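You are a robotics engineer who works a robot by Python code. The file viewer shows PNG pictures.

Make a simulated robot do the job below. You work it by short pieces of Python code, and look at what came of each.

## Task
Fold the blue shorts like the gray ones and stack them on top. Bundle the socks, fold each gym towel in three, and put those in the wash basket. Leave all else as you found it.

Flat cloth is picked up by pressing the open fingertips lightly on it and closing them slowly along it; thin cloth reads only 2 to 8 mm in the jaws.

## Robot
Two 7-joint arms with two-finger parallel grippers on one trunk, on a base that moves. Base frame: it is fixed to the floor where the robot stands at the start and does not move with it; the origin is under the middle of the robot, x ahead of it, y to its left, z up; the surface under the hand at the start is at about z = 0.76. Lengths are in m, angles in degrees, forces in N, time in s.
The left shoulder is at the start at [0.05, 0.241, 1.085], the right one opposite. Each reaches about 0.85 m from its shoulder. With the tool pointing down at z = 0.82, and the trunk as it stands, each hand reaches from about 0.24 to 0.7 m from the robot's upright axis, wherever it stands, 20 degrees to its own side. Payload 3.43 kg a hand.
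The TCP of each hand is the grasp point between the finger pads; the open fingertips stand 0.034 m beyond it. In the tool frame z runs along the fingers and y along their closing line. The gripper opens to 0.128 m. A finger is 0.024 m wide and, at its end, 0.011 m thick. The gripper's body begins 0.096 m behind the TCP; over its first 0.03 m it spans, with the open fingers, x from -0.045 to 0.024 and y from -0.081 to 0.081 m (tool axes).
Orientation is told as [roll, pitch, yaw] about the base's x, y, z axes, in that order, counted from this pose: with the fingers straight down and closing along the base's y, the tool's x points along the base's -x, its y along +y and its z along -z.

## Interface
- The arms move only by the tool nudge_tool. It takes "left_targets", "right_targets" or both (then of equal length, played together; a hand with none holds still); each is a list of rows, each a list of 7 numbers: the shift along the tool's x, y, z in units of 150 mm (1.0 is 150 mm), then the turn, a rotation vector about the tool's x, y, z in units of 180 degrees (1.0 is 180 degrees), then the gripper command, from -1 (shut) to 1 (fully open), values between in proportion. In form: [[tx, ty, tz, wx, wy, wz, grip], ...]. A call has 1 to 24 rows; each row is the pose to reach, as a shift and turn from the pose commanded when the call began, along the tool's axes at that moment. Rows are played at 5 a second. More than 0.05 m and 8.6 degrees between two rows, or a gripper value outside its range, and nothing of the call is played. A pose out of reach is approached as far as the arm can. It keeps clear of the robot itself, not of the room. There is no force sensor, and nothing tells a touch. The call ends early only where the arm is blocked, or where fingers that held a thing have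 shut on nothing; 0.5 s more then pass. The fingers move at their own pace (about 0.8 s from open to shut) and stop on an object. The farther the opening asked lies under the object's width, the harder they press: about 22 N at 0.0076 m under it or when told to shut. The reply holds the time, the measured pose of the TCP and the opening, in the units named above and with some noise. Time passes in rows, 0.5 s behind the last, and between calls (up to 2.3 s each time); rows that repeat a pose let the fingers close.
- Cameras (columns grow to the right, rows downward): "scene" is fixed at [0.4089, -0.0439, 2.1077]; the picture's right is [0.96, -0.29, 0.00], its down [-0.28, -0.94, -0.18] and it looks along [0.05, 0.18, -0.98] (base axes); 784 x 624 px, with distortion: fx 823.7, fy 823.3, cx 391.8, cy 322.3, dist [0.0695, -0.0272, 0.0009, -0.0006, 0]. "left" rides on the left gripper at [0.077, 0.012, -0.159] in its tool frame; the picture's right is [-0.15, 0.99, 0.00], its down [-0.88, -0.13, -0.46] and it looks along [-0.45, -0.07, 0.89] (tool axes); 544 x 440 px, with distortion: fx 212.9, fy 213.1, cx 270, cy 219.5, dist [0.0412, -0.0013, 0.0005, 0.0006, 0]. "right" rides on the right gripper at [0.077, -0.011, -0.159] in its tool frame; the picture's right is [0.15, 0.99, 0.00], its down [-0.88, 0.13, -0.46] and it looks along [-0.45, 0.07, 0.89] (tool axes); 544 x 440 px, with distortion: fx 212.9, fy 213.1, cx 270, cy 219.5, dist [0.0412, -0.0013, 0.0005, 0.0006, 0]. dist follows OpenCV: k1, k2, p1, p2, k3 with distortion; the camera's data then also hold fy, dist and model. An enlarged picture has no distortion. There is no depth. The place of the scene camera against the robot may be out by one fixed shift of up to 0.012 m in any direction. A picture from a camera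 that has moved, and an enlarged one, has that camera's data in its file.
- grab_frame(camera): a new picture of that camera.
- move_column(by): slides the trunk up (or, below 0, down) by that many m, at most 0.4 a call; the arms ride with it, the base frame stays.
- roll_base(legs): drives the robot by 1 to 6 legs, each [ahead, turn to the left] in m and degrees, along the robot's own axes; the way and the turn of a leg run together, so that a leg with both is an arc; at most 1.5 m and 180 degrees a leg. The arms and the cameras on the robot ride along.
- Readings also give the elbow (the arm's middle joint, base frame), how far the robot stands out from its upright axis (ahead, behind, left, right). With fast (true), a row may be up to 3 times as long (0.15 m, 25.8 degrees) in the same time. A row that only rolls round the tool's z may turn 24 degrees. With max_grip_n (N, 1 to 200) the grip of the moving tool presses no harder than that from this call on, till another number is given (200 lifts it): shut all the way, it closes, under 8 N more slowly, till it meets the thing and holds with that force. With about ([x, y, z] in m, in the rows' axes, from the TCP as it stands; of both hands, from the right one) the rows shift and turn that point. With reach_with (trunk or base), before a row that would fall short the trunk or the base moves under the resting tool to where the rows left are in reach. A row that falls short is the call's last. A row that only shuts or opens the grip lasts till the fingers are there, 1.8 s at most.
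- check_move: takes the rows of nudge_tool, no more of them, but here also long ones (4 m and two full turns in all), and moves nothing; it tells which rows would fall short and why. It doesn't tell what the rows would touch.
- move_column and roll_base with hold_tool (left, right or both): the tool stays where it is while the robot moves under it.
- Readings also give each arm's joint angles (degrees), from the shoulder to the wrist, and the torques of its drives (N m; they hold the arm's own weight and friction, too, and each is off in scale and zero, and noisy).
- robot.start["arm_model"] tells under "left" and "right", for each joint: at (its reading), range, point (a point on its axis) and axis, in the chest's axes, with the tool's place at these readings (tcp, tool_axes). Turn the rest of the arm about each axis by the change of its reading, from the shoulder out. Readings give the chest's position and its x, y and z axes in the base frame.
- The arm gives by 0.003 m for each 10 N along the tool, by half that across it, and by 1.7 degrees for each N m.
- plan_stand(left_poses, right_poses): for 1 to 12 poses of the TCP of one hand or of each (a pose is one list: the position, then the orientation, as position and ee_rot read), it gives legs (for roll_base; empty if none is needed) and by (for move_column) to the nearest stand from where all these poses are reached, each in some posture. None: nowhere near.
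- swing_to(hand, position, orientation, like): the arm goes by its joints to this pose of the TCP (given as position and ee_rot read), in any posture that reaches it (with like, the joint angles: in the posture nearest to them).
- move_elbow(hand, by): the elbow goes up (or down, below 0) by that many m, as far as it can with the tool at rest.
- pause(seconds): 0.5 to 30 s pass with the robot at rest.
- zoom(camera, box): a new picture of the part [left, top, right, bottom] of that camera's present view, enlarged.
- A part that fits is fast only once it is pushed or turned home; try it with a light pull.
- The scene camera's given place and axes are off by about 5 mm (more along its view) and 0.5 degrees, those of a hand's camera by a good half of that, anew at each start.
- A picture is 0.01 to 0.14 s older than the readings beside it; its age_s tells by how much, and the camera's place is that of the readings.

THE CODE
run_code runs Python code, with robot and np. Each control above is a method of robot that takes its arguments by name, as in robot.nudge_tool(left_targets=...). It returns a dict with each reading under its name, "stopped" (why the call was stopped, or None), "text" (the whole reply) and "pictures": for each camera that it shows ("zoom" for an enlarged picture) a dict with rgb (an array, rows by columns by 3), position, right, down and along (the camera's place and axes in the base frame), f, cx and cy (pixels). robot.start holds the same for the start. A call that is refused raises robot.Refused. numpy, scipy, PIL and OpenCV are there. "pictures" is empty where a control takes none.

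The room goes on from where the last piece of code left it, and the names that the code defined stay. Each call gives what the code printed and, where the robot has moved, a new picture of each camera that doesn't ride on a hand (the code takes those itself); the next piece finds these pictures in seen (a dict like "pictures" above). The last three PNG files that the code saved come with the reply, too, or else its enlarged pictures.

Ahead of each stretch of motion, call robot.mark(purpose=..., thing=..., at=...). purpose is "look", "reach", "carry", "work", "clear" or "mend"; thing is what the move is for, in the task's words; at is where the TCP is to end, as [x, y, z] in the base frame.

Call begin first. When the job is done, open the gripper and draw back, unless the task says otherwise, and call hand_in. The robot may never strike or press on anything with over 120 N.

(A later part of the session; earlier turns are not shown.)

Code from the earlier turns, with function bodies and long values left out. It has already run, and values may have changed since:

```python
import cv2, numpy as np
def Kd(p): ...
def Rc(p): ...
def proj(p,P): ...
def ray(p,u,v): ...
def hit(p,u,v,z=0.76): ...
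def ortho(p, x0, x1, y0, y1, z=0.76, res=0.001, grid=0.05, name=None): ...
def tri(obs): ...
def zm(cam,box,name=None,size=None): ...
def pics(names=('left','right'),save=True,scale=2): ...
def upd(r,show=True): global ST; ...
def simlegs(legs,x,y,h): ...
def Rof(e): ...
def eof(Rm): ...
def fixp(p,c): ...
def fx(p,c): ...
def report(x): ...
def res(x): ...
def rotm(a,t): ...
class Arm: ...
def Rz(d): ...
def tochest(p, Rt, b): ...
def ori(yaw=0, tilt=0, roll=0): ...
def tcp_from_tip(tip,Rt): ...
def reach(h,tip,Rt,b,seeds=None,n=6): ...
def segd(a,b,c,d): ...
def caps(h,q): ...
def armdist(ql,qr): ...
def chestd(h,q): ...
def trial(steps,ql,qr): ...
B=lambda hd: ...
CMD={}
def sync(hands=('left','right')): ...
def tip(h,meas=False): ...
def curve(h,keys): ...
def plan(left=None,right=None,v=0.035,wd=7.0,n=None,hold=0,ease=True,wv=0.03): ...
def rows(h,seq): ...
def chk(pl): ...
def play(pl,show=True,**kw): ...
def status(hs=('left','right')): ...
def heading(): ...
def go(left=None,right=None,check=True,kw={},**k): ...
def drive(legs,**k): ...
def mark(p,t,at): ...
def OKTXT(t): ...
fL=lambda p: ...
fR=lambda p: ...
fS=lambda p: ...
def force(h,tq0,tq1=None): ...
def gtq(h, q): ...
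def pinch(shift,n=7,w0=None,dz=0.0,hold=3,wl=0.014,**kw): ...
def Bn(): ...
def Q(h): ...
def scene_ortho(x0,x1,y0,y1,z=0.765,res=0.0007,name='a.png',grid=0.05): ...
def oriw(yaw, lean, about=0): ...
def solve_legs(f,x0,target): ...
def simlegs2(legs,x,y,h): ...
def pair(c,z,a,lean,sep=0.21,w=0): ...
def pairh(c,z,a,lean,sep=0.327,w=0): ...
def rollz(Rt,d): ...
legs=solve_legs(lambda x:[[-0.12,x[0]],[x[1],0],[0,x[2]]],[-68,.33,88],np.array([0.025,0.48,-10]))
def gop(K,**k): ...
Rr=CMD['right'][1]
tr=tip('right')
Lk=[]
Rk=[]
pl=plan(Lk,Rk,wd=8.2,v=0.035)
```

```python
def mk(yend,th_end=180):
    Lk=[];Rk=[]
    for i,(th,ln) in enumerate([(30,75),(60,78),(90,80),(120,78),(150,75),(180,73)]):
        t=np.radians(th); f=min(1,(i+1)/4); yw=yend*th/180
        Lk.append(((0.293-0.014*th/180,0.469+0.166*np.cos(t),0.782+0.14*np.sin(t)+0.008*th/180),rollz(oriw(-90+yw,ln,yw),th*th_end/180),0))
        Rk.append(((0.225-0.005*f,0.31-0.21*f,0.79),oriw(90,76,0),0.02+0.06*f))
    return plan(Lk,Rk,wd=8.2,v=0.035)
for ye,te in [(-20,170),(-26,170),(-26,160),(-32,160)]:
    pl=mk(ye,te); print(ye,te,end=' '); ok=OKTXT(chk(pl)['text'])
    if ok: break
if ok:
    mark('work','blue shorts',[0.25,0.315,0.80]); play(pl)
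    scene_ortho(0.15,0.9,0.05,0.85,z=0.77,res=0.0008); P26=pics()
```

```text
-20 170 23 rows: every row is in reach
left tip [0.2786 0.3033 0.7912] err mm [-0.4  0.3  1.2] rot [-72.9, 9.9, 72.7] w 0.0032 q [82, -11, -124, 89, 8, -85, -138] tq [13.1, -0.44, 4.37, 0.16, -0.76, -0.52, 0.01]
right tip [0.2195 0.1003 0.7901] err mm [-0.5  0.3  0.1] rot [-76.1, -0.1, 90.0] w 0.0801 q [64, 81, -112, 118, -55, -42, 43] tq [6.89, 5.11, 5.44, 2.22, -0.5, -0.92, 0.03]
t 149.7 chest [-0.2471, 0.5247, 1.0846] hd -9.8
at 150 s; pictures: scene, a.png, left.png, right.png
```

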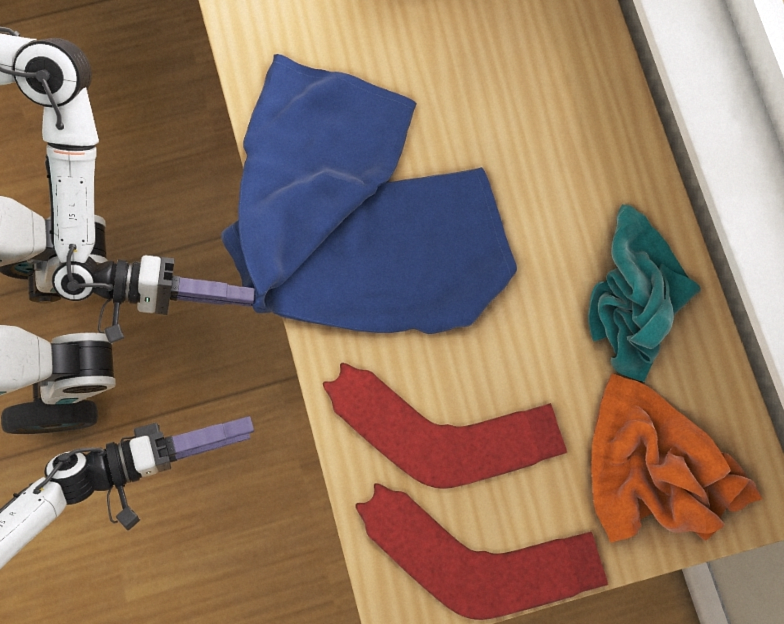

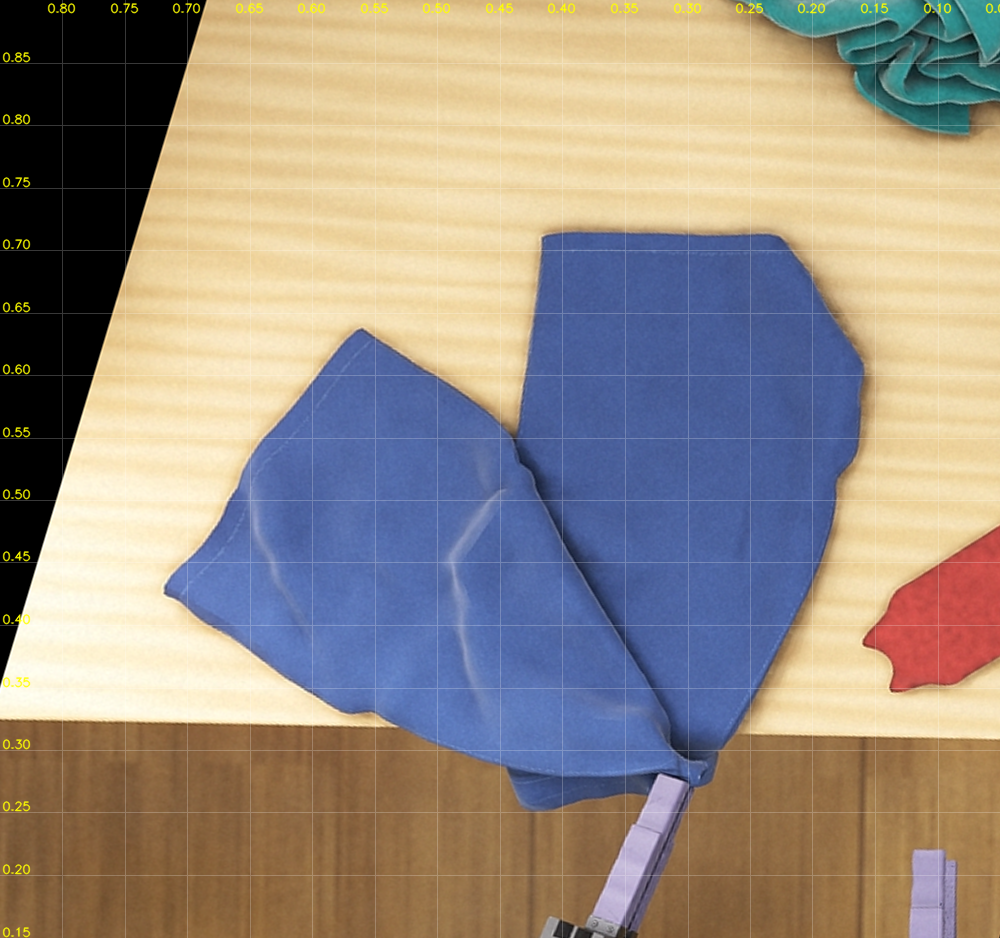

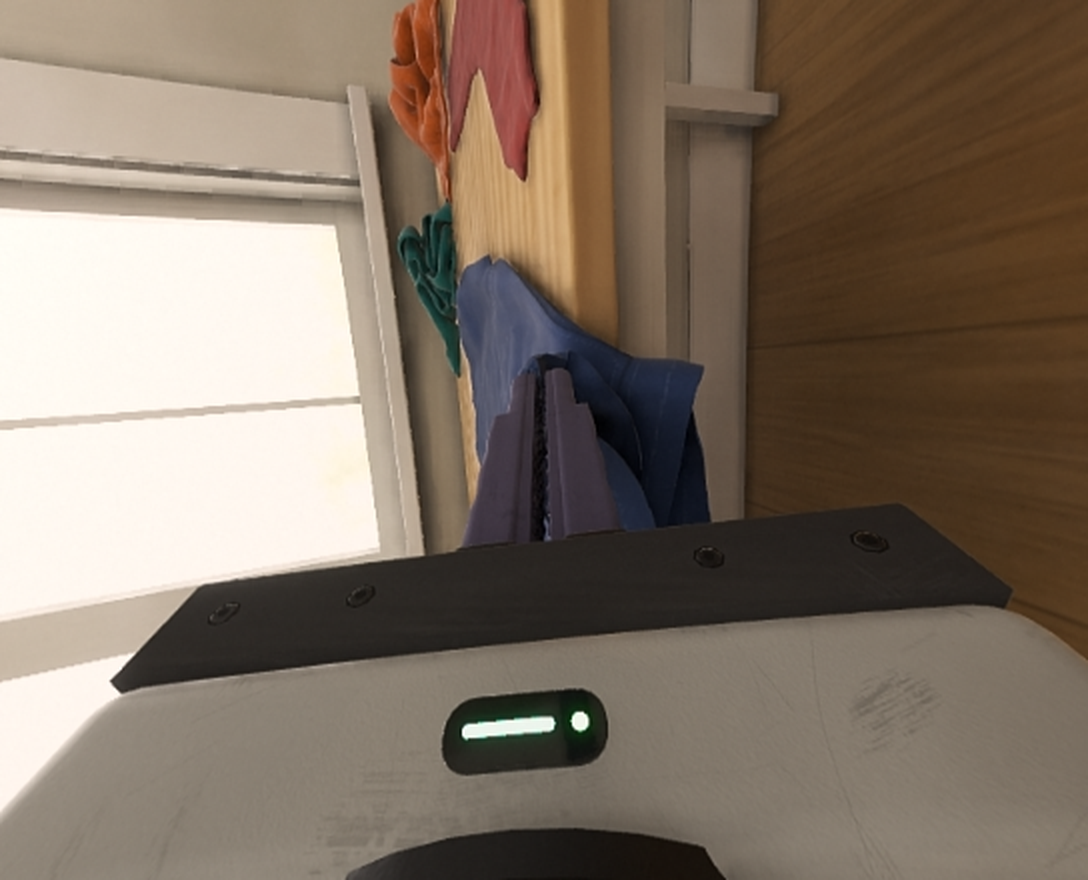

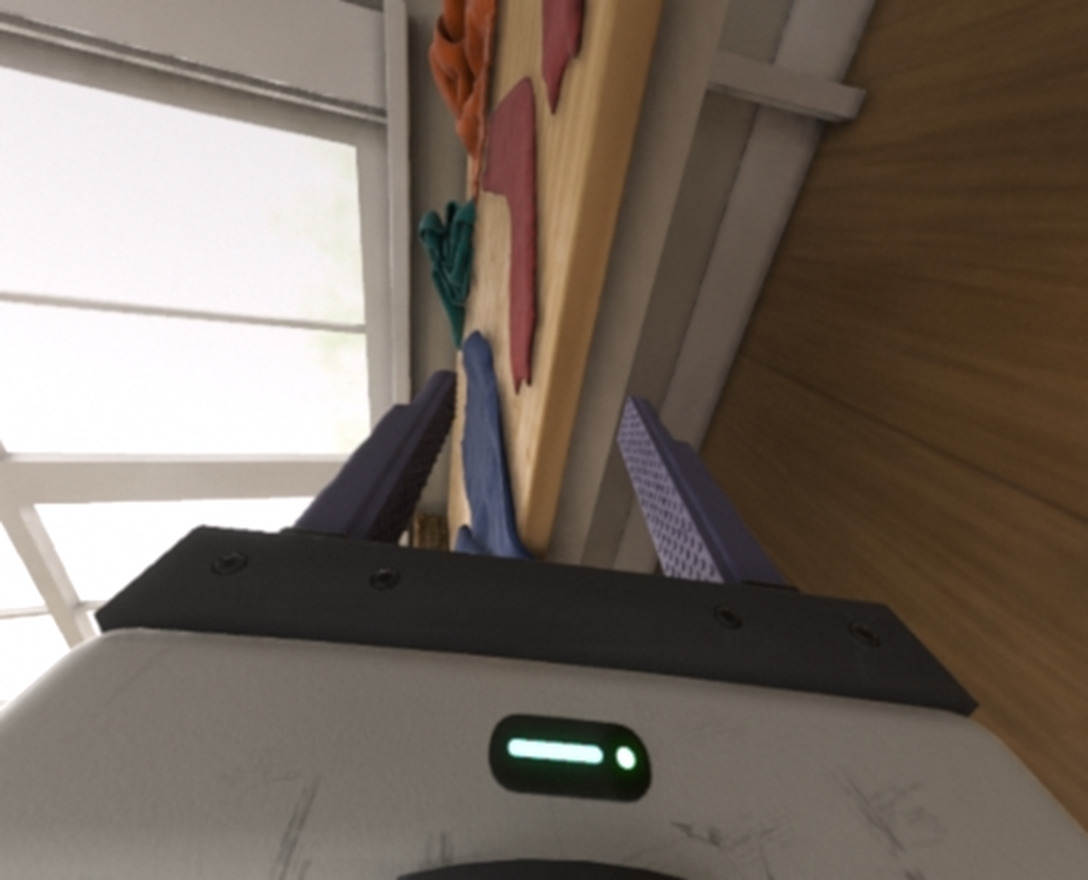

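```python
zm('left',(220,120,380,280),'a.png',2)
ZS=zm('scene',(205,205,315,325),'b.png',1.3)
Lp=fL(P26['left'])
for nm,(u,v) in {'WCU':(352,182),'band':(311,179),'edge':(308,160)}.items():
    r=ray(Lp,u,v); print(nm,[np.round(Lp['position']+r*(y-Lp['position'][1])/r[1],3) for y in (0.28,0.29)],[np.round(Lp['position']+r*(x-Lp['position'][0])/r[0],3) for x in (0.26,0.275,0.29,0.313)])
print(Lp['position'])
```

```text
WCU [array([ 3.668,  0.28 , -1.862]), array([ 1.224,  0.29 , -0.014])] [array([0.26 , 0.294, 0.715]), array([0.275, 0.294, 0.704]), array([0.29 , 0.294, 0.693]), array([0.313, 0.294, 0.675])]
band [array([0.507, 0.28 , 0.631]), array([0.217, 0.29 , 0.781])] [array([0.26 , 0.289, 0.758]), array([0.275, 0.288, 0.751]), array([0.29 , 0.287, 0.743]), array([0.313, 0.287, 0.731])]
edge [array([0.196, 0.28 , 0.793]), array([0.118, 0.29 , 0.832])] [array([0.26 , 0.272, 0.761]), array([0.275, 0.27 , 0.753]), array([0.29 , 0.268, 0.746]), array([0.313, 0.265, 0.734])]
[0.08150318 0.29467406 0.85033631]
at 150 s; pictures: a.png, b.png
```

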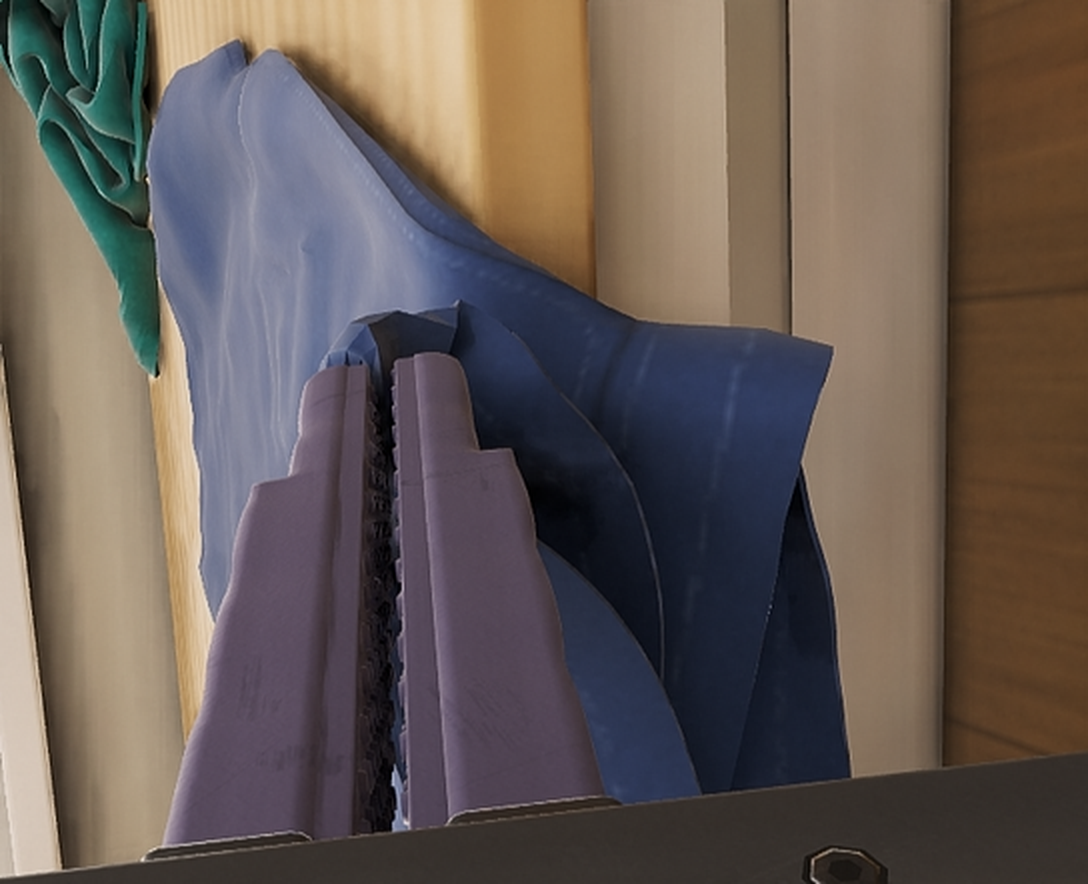

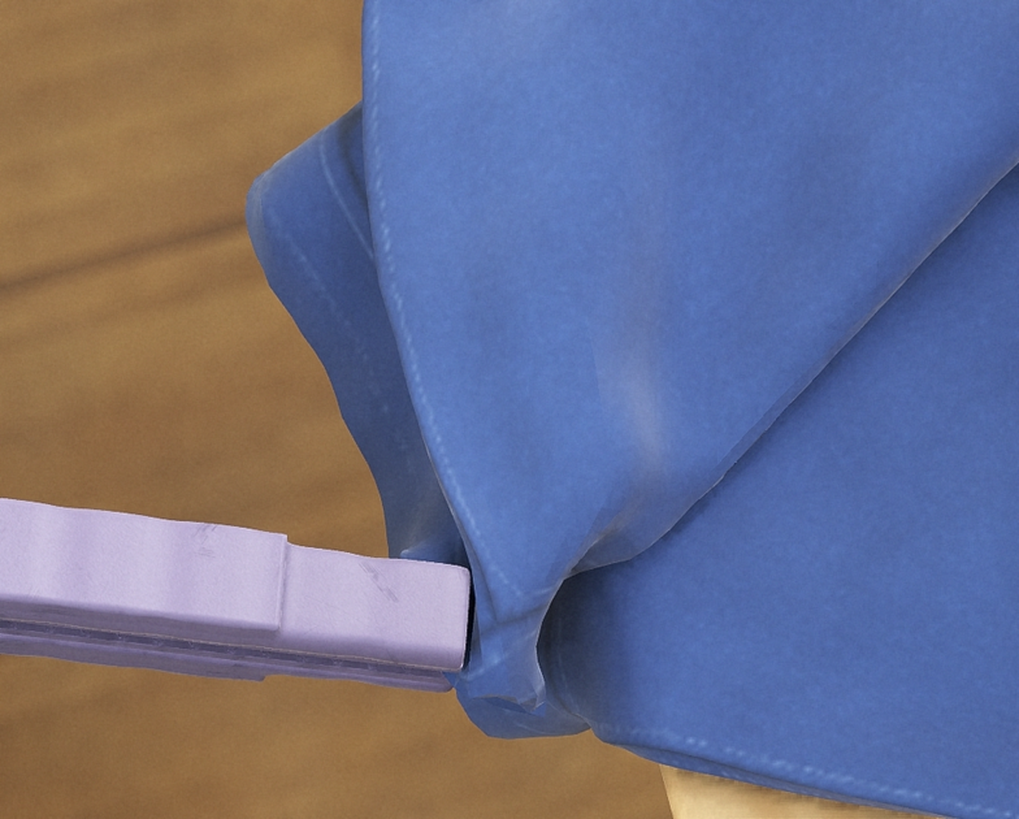

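```python
Rl=CMD['left'][1]
mark('work','blue shorts',[0.235,0.31,0.77])
go(left=[((0.264,0.298,0.762),Rl,0)],v=0.012)
mark('clear','blue shorts',[0.17,0.34,0.78])
go(left=[((0.264,0.298,0.762),Rl,0.014),(np.array((0.264,0.298,0.755))-0.07*Rl[:,2],Rl,0.018)],v=0.02,wv=0.02)
scene_ortho(0.15,0.8,0.1,0.8,z=0.77,res=0.0007); P27=pics(('left',))
```

```text
left tip [0.2635 0.2977 0.7626] err mm [-0.5 -0.3  0.6] rot [-72.9, 9.6, 72.9] w 0.0032 q [75, -12, -124, 85, 3, -86, -139] tq [12.25, -2.81, 4.66, 0.6, -0.89, -0.32, -0.01]
t 151.2 chest [-0.247, 0.5246, 1.0871] hd -9.8
left tip [0.2003 0.3209 0.7762] err mm [-0.8 -0.   0.8] rot [-72.7, 9.7, 72.8] w 0.0184 q [75, -12, -124, 98, 3, -99, -138] tq [10.88, -2.56, 4.66, 0.81, -0.82, -0.55, -0.02]
t 153.6 chest [-0.247, 0.5246, 1.0871] hd -9.8
at 154 s; pictures: scene, a.png, left.png
```

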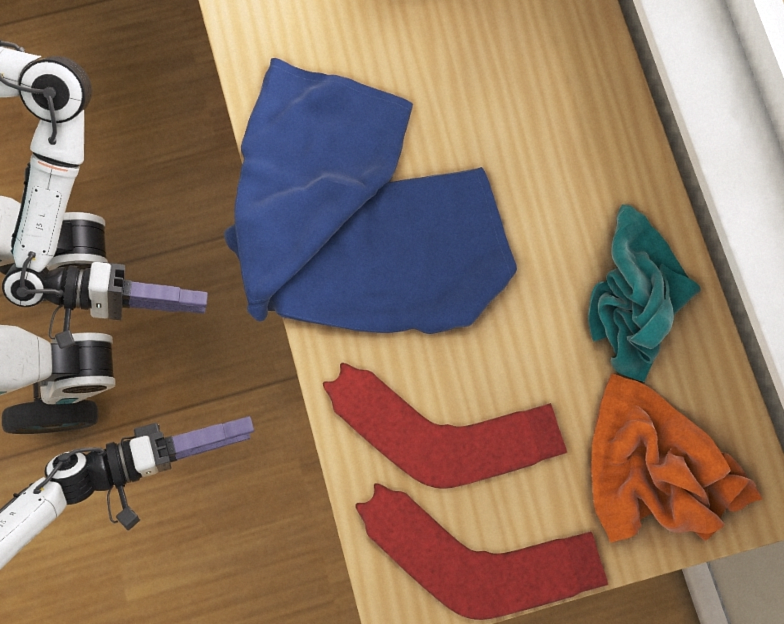

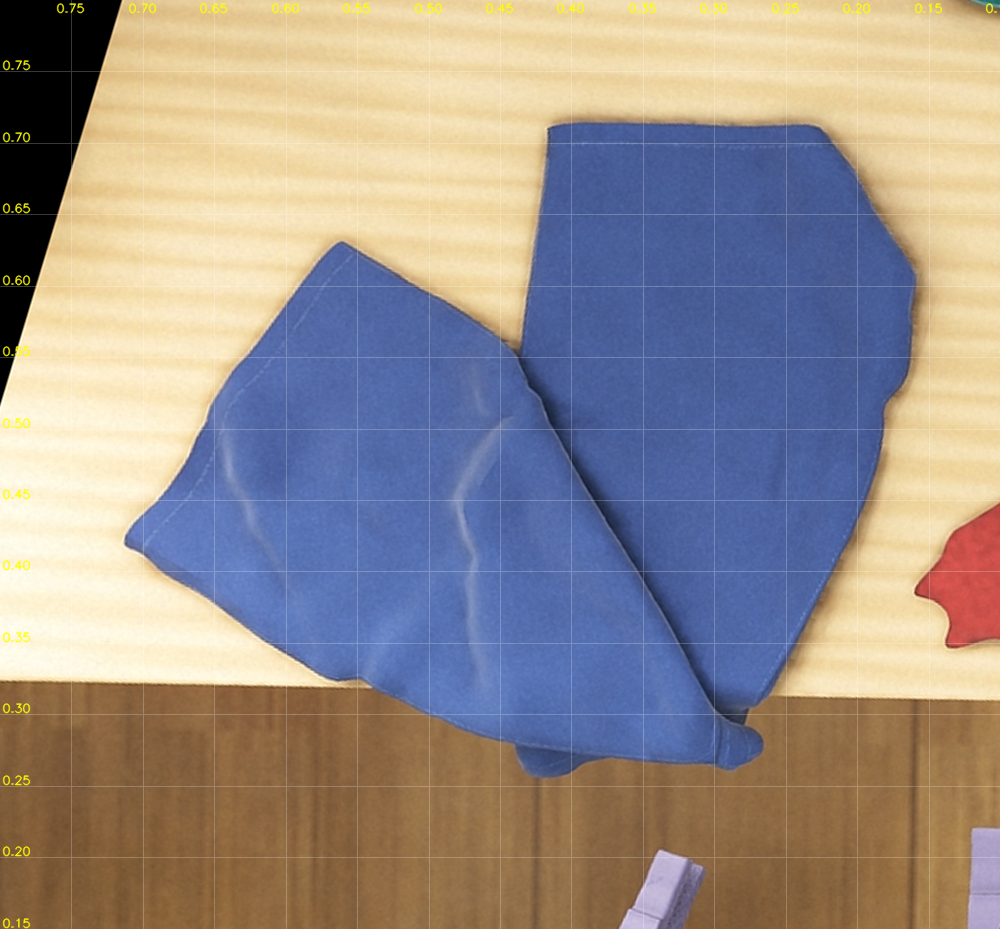

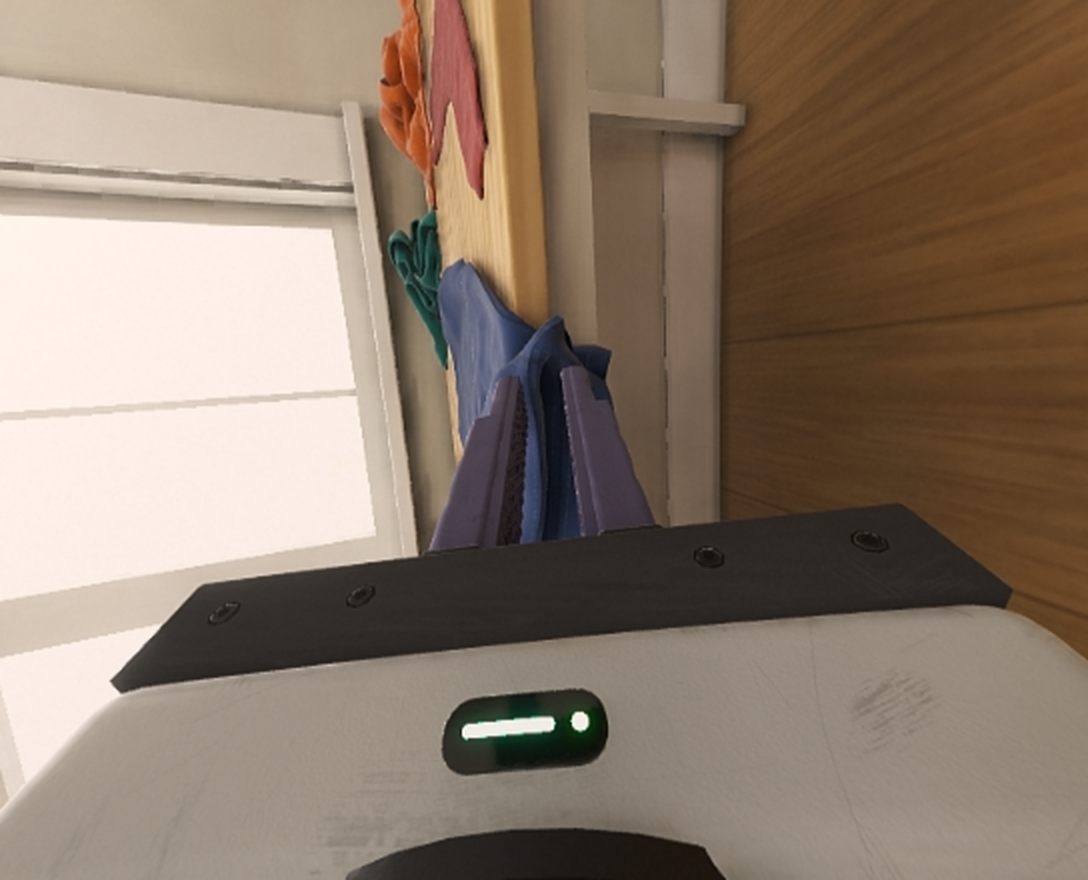

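```python
def to_now(tipw,Rw,b):  # pose wanted at stand b -> the same pose relative to the robot as it stands now
    n=Bn(); Rd=Rz(n[2]-b[2]); p=Rd@(np.array(tipw,float)-[b[0],b[1],0])+[n[0],n[1],0]; return p,Rd@Rw
legs=[[0.325,24]]; b3=tuple(simlegs2(legs,*Bn()[:3]))+(1.085,); print(b3)
pR=to_now((0.43,0.67,0.88),ori(29),b3)
pL=to_now((0.40,0.98,0.97),oriw(-75,35,15),b3)
Rl=CMD['left'][1]
Lk=[((0.19,0.50,0.84),rollz(oriw(-100,66,-10),95),0.03),((0.18,0.70,0.92),rollz(oriw(-100,50,-10),30),0.06),pL+(0.09,)]
Rk=[((0.22,0.17,0.85),oriw(65,50,0),0.07),((0.19,0.36,0.88),oriw(30,20,0),0.06),pR+(0.045,)]
print(pL[0],pR[0])
ql,qr=trial([(Bn(),l[:2],r[:2]) for l,r in zip(Lk,Rk)],Q('left'),Q('right'))
trial([(b3,((0.40,0.98,0.97),oriw(-75,35,15)),(t,R_)) for t,R_ in [((0.432,0.692,0.76),ori(29)),((0.56,0.45,1.02),ori(29)),((0.695,0.195,0.79),ori(29,0,10))]],ql,qr)
pl=plan(Lk,Rk,wd=8.3,v=0.04); chk(pl)
```

```text
(np.float64(0.07539138519103267), np.float64(0.5369850277468806), np.float64(14.200000000000003), 1.085)
[0.22973515 0.7972841  0.97      ] [0.13105315 0.50188291 0.88      ]
hd -9.8 L [0.19 0.5  0.84] [  46   21  -90  135  -22 -112 -103] 0.0 R [0.22 0.17 0.85] [  89   77 -104  133   34  -51    3] 0.0 (np.float64(0.195), 'bar', 'bar') (np.float64(0.003), 'fore') (np.float64(0.18), 'fore') span 0.332
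hd -9.8 L [0.18 0.7  0.92] [  18  -20  -10  141  -39 -112 -135] 0.095 R [0.19 0.36 0.88] [100  34 -92 118  80 -84  45] 0.0 (np.float64(0.14), 'bar', 'bar') (np.float64(-0.027), 'fore') (np.float64(0.164), 'cam') span 0.342
hd -9.8 L [0.23 0.8  0.97] [  37  -20   23  141  -30 -112 -134] 0.089 R [0.13 0.5  0.88] [100   7 -89  96 100 -91  75] 0.0 (np.float64(0.083), 'fore', 'bar') (np.float64(0.055), 'fore') (np.float64(0.134), 'cam') span 0.324
hd 14.200000000000003 L [0.4  0.98 0.97] [  37  -20   23  141  -30 -112 -134] 0.09 R [0.43 0.69 0.76] [ 89   2 -99  91  89 -81  75] 0.0 (np.float64(0.057), 'fore', 'bar') (np.float64(0.056), 'fore') (np.float64(0.141), 'cam') span 0.358
hd 14.200000000000003 L [0.4  0.98 0.97] [  37  -20   23  141  -30 -112 -134] 0.09 R [0.56 0.45 1.02] [ 111   40  -81   93  108 -111   42] 0.0 (np.float64(0.357), 'up', 'up') (np.float64(0.056), 'fore') (np.float64(0.213), 'cam') span 0.556
hd 14.200000000000003 L [0.4  0.98 0.97] [  37  -20   23  141  -30 -112 -134] 0.09 R [0.7  0.2  0.79] [ 86  58 -90  55 100 -90 -18] 0.0 (np.float64(0.357), 'up', 'up') (np.float64(0.056), 'fore') (np.float64(0.296), 'fore') span 0.858
24 rows: left hand would fall short: row 13, 14, 15, 16, 17, 18, 19, 20, 21, 22, 23, 24 (row 13: joint 4, 6 at its end (1 is at the shoulder); short by 0.006 m and 2.0 degrees; another posture of the arm reaches the last pose; with reach_with the robot looks for a place from which the rows are in reach)
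at 154 s; pictures: scene
```

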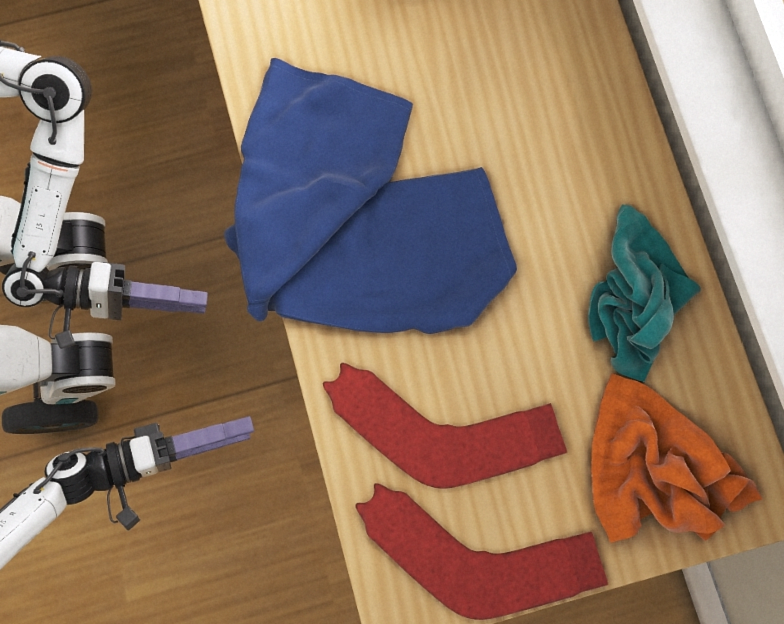

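```python
Lk=[((0.24,0.46,0.87),rollz(oriw(-100,62,-10),100),0.03),((0.31,0.64,0.94),rollz(oriw(-100,50,-10),35),0.06),((0.33,0.77,0.96),oriw(-100,40,-10),0.09)]
trial([(Bn(),l[:2],r[:2]) for l,r in zip(Lk,Rk)],Q('left'),Q('right'))
pl=plan(Lk,Rk,wd=8.3,v=0.04)
if OKTXT(chk(pl)['text']):
    mark('reach','blue shorts, left leg',[0.43,0.67,0.91]); play(pl); drive(legs)
    scene_ortho(0.2,0.8,0.1,0.8,z=0.77,res=0.0007); P28=pics(('right',))
```

```text
hd -9.8 L [0.24 0.46 0.87] [  64   16  -88  126    2 -109 -101] 0.0 R [0.22 0.17 0.85] [  89   77 -104  133   34  -51    3] 0.0 (np.float64(0.155), 'bar', 'bar') (np.float64(0.067), 'fore') (np.float64(0.18), 'fore') span 0.291
hd -9.8 L [0.31 0.64 0.94] [  46   39  -33  134   30 -104  -75] 0.0 R [0.19 0.36 0.88] [100  34 -92 118  80 -84  45] 0.0 (np.float64(0.157), 'bar', 'bar') (np.float64(0.141), 'fore') (np.float64(0.164), 'cam') span 0.31
hd -9.8 L [0.33 0.77 0.96] [  40   43   -4  122   47 -111  -64] 0.0 R [0.13 0.5  0.88] [100   7 -89  96 100 -91  75] 0.0 (np.float64(0.159), 'bar', 'bar') (np.float64(0.225), 'fore') (np.float64(0.134), 'cam') span 0.343
23 rows: every row is in reach
left tip [0.3293 0.7701 0.9603] err mm [-0.7  0.1  0.3] rot [40.1, -0.2, -100.1] w 0.0905 q [43, 55, -13, 122, 56, -101, -56] tq [10.07, 5.1, 3.9, 1.43, -0.44, 0.68, -0.01]
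right tip [0.1306 0.5026 0.8804] err mm [-0.5  0.7  0.4] rot [0.0, 0.0, 5.0] w 0.0451 q [97, 6, -85, 96, 97, -95, 76] tq [13.8, 0.83, 6.68, -0.02, 0.11, -0.1, 0.12]
t 159.7 chest [-0.247, 0.5246, 1.0856] hd -9.8
stopped None
left tip [0.5104 0.9934 0.9605] err mm [0. 0. 0.] rot [40.2, -0.1, -76.4] w 0.0905 q [43, 55, -13, 122, 56, -101, -56] tq [9.91, 5.05, 3.86, 1.18, -0.46, 0.73, 0.03]
right tip [0.4363 0.6681 0.8807] err mm [0. 0. 0.] rot [0.0, 0.0, 28.8] w 0.0451 q [97, 7, -85, 96, 97, -95, 76] tq [13.56, 1.85, 6.65, 0.24, 0.01, -0.02, 0.13]
t 162.0 chest [0.0816, 0.5367, 1.0856] hd 14.0
at 162 s; pictures: scene, a.png, right.png
```

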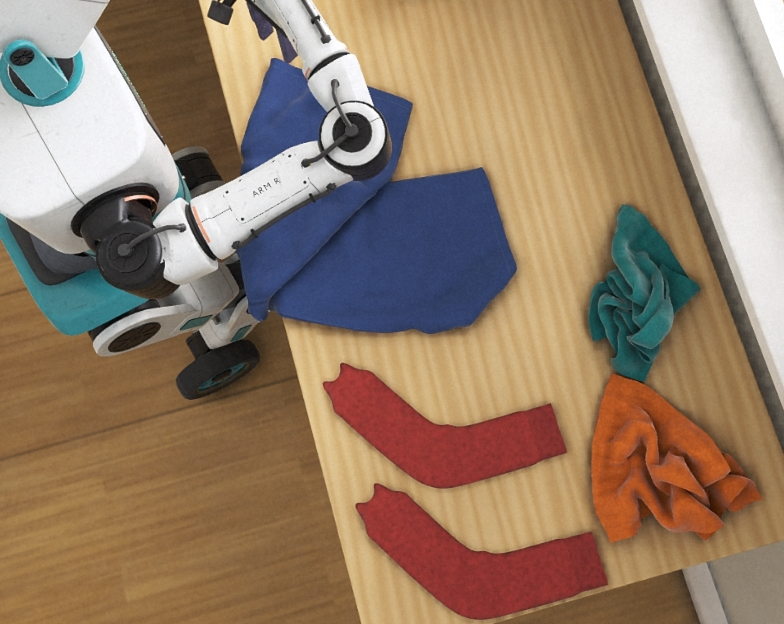

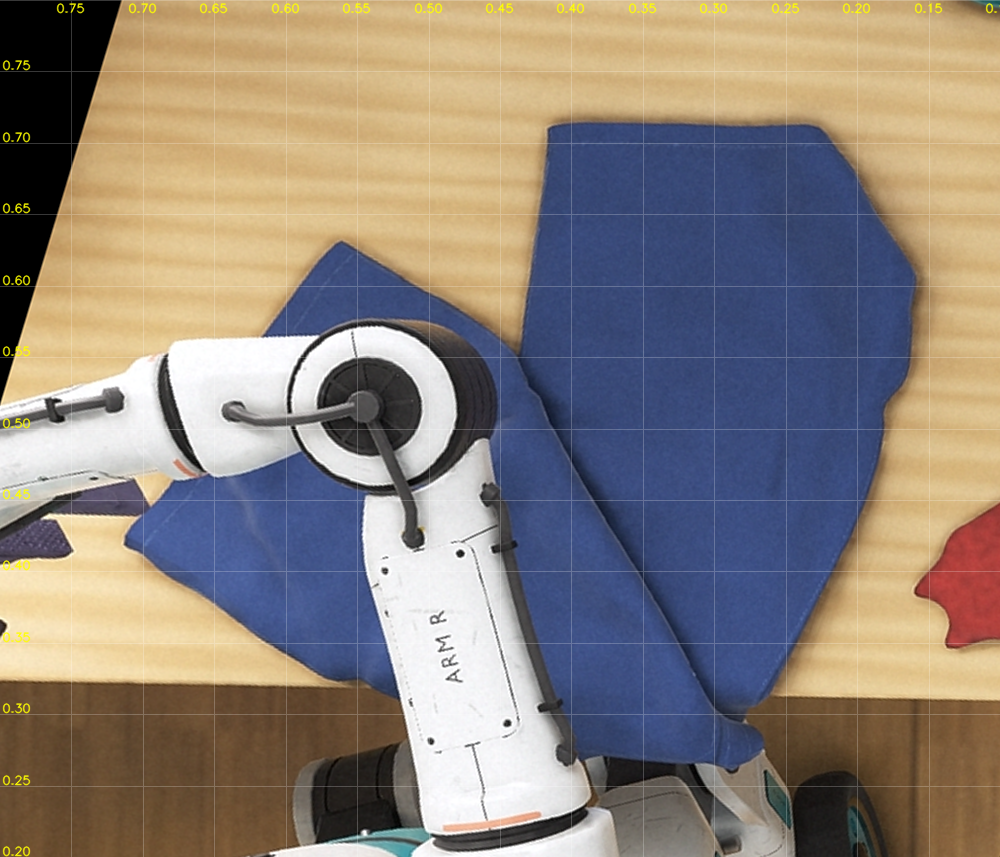

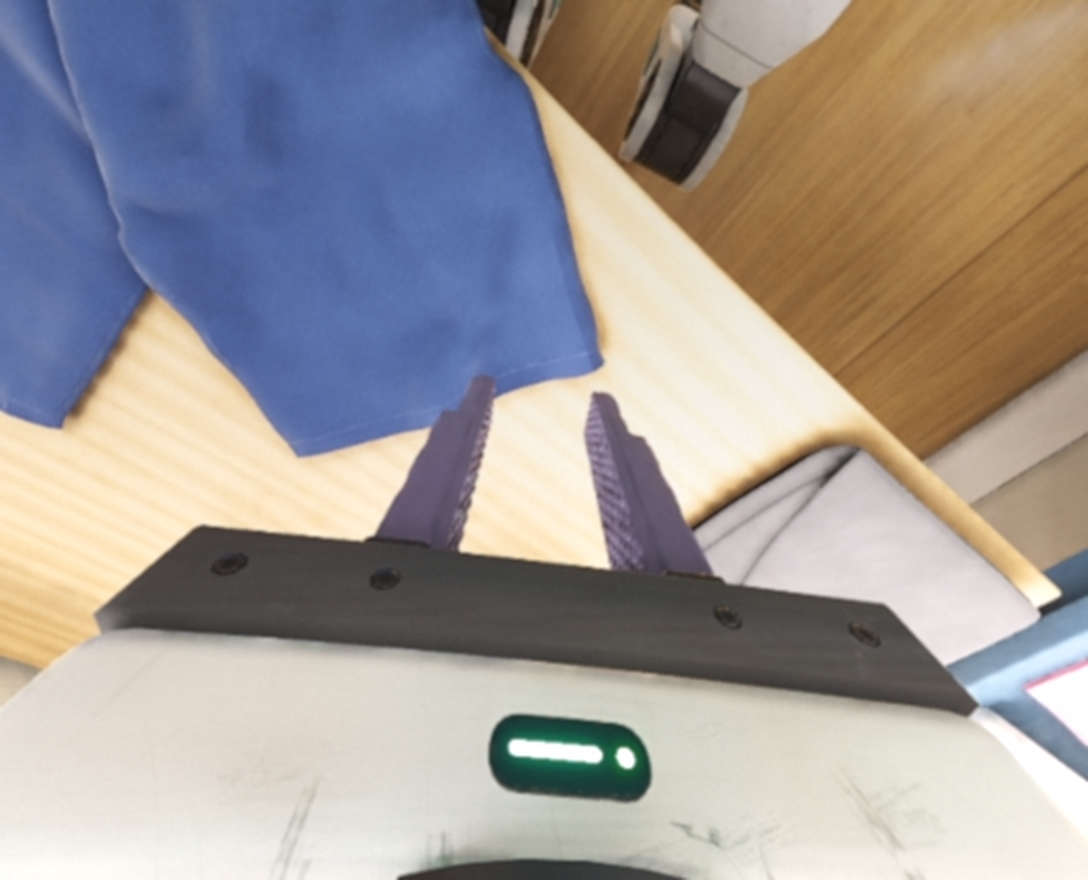

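```python
mark('reach','blue shorts, left leg',[0.428,0.677,0.795])
go(right=[((0.428,0.677,0.80),ori(20),0.045),((0.428,0.677,0.7605),ori(20),0.045)],v=0.022,hold=1)
mark('work','blue shorts',[0.678,0.2,0.82])
pinch({'right':Rz(20)@[0,-0.012,0]},n=6,wl=0.015,max_grip_n=8)
zm('right',(170,110,390,270),'b.png',1.6)
go(right=[((0.445,0.645,0.86),ori(22),0)],v=0.025)
```

```text
right tip [0.429  0.6776 0.7626] err mm [1.  0.6 2.1] rot [-0.1, -0.1, 20.1] w 0.045 q [86, 4, -96, 96, 85, -84, 86] tq [11.11, 0.0, 5.29, 1.09, -0.07, 0.35, 0.06]
t 163.9 chest [0.0821, 0.5365, 1.087] hd 14.0
right tip [0.4329 0.6664 0.7626] err mm [0.8 0.6 2.1] rot [0.2, -0.2, 20.2] w 0.0171 q [86, 7, -96, 98, 85, -84, 86] tq [11.19, -0.22, 5.31, 0.82, 0.03, -0.06, 0.13]
t 166.2 chest [0.0822, 0.5367, 1.0869] hd 14.0
right tip [0.4456 0.6449 0.8599] err mm [ 0.6 -0.1 -0.1] rot [-0.3, 0.1, 21.8] w 0.0046 q [95, 11, -87, 100, 96, -93, 82] tq [13.82, 0.37, 6.95, -0.34, 0.15, -0.11, 0.11]
t 168.2 chest [0.0824, 0.5368, 1.0847] hd 14.0
at 168 s; pictures: scene, b.png
```

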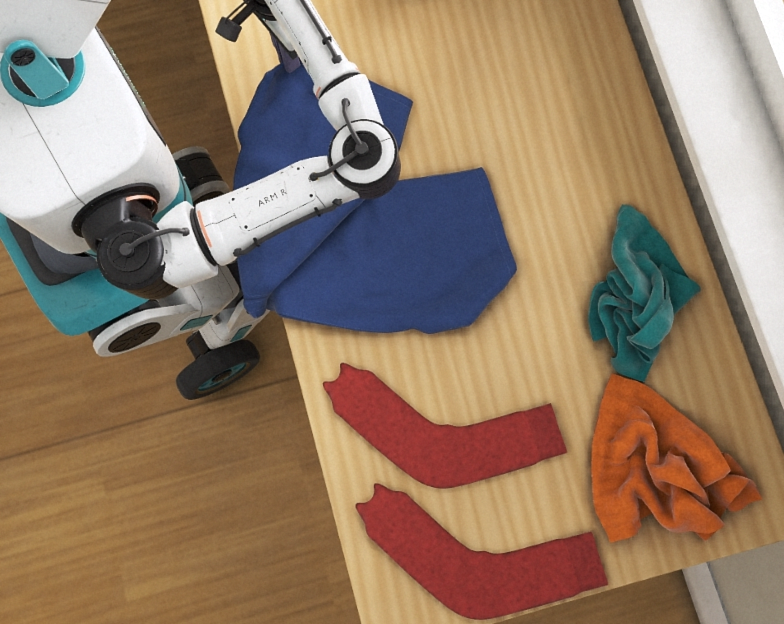

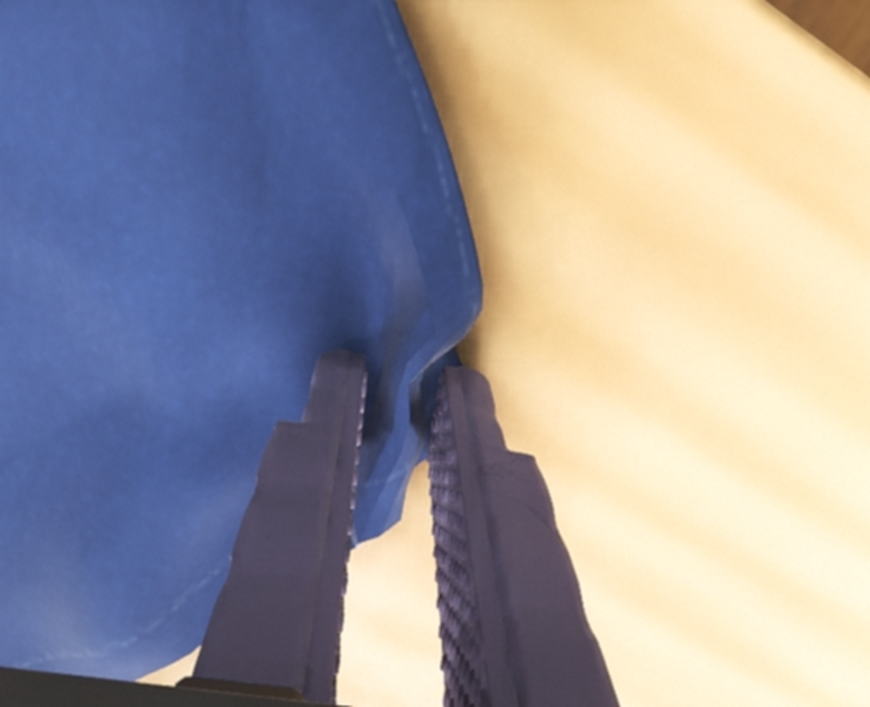

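```python
go(right=[((0.49,0.56,0.95),ori(25),0),((0.555,0.44,0.99),ori(28),0),((0.625,0.31,0.94),ori(30,0,8),0),((0.668,0.225,0.84),ori(32,0,15),0),((0.678,0.200,0.79),ori(32,0,18),0)],v=0.035)
scene_ortho(0.2,0.8,0.05,0.7,z=0.77,res=0.0007); P29=pics(('right',))
```

```text
right tip [0.6783 0.2001 0.7899] err mm [ 0.3  0.1 -0.1] rot [17.9, -0.2, 32.0] w 0.0046 q [87, 59, -94, 52, 109, -92, -25] tq [13.39, 1.39, 5.72, 0.85, 0.12, -0.15, 0.12]
t 173.3 chest [0.0823, 0.5368, 1.0836] hd 14.0
at 173 s; pictures: scene, a.png, right.png
```

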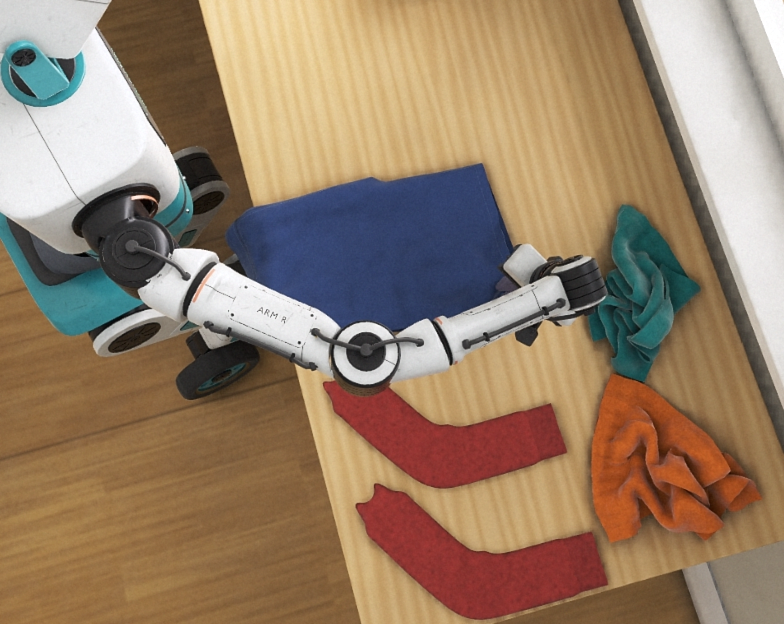

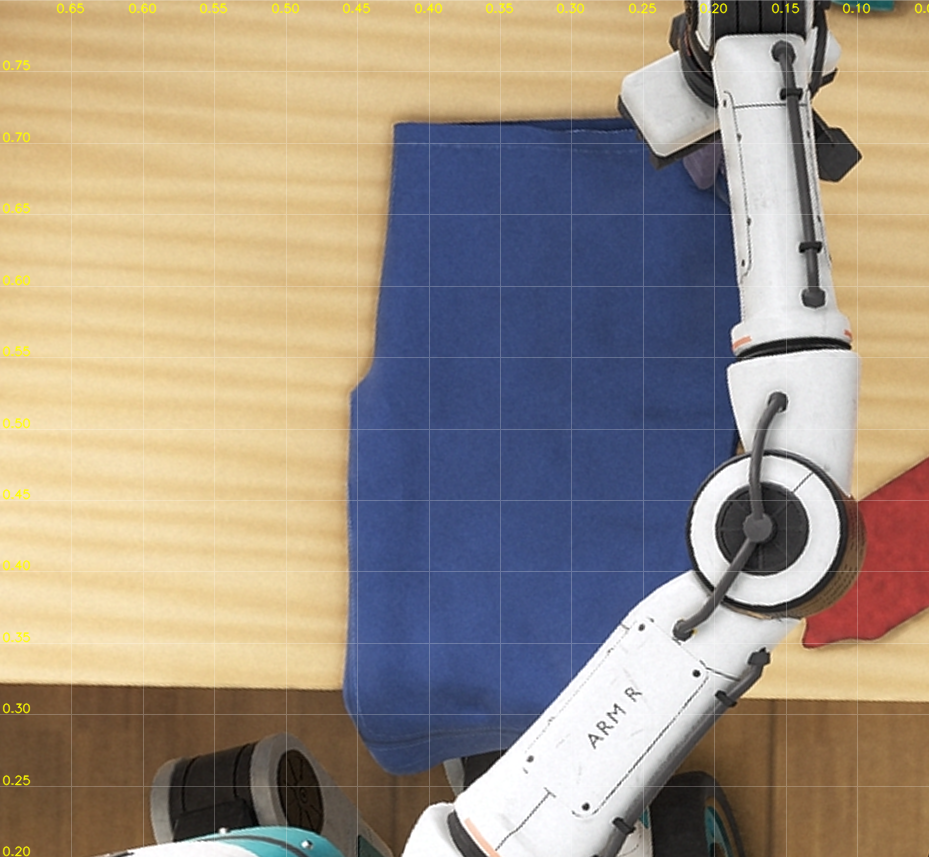

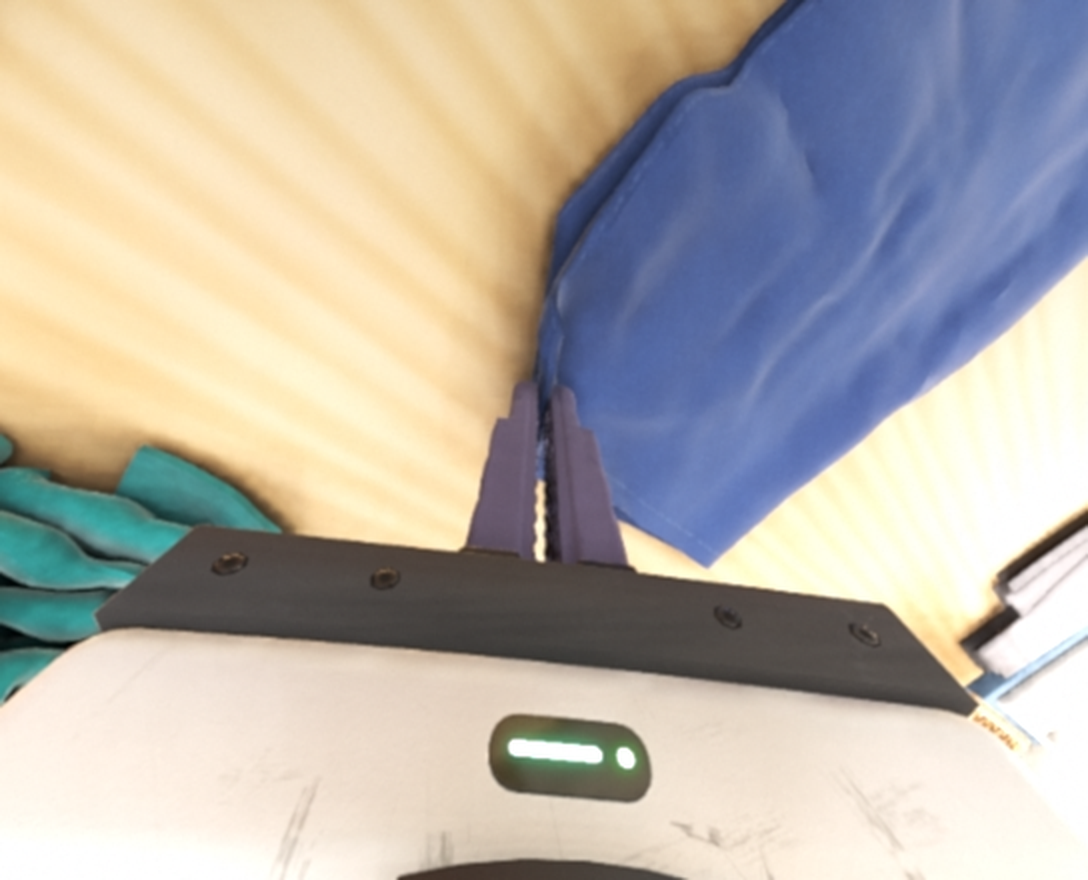

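```python
mark('clear','blue shorts',[0.62,0.2,0.95])
go(right=[((0.682,0.194,0.786),ori(32,0,12),0.028),((0.70,0.165,0.784),ori(32,0,4),0.036),((0.70,0.17,0.84),ori(40,0,0),0.06),((0.63,0.27,0.92),oriw(85,25,14),0.09)],v=0.025,wv=0.015,kw=dict(max_grip_n=200))
mark('reach','blue shorts, waistband',[0.18,0.10,0.95])
drive([[-0.325,-22]])
scene_ortho(0.2,0.8,0.05,0.7,z=0.77,res=0.0007); P30=pics(('right',))
```

```text
right tip [0.6302 0.2704 0.9202] err mm [0.2 0.4 0.2] rot [-23.9, -7.9, 86.6] w 0.0886 q [104, 83, -89, 118, 84, -82, -35] tq [7.13, -2.46, 6.65, -0.02, -0.28, 0.28, 0.1]
t 176.7 chest [0.0823, 0.5368, 1.0838] hd 14.0
stopped None
left tip [0.3265 0.786  0.9605] err mm [0. 0. 0.] rot [40.2, -0.1, -97.8] w 0.0905 q [43, 55, -13, 122, 56, -101, -56] tq [9.38, 5.85, 4.14, 0.6, -0.31, 0.83, -0.03]
right tip [0.172  0.0692 0.9196] err mm [0. 0. 0.] rot [-23.8, -7.9, 65.0] w 0.0886 q [104, 83, -89, 118, 84, -82, -35] tq [6.94, -3.08, 6.73, -0.31, -0.23, 0.19, 0.03]
t 179.1 chest [-0.2398, 0.5182, 1.0838] hd -7.5
at 179 s; pictures: scene, a.png, right.png
```

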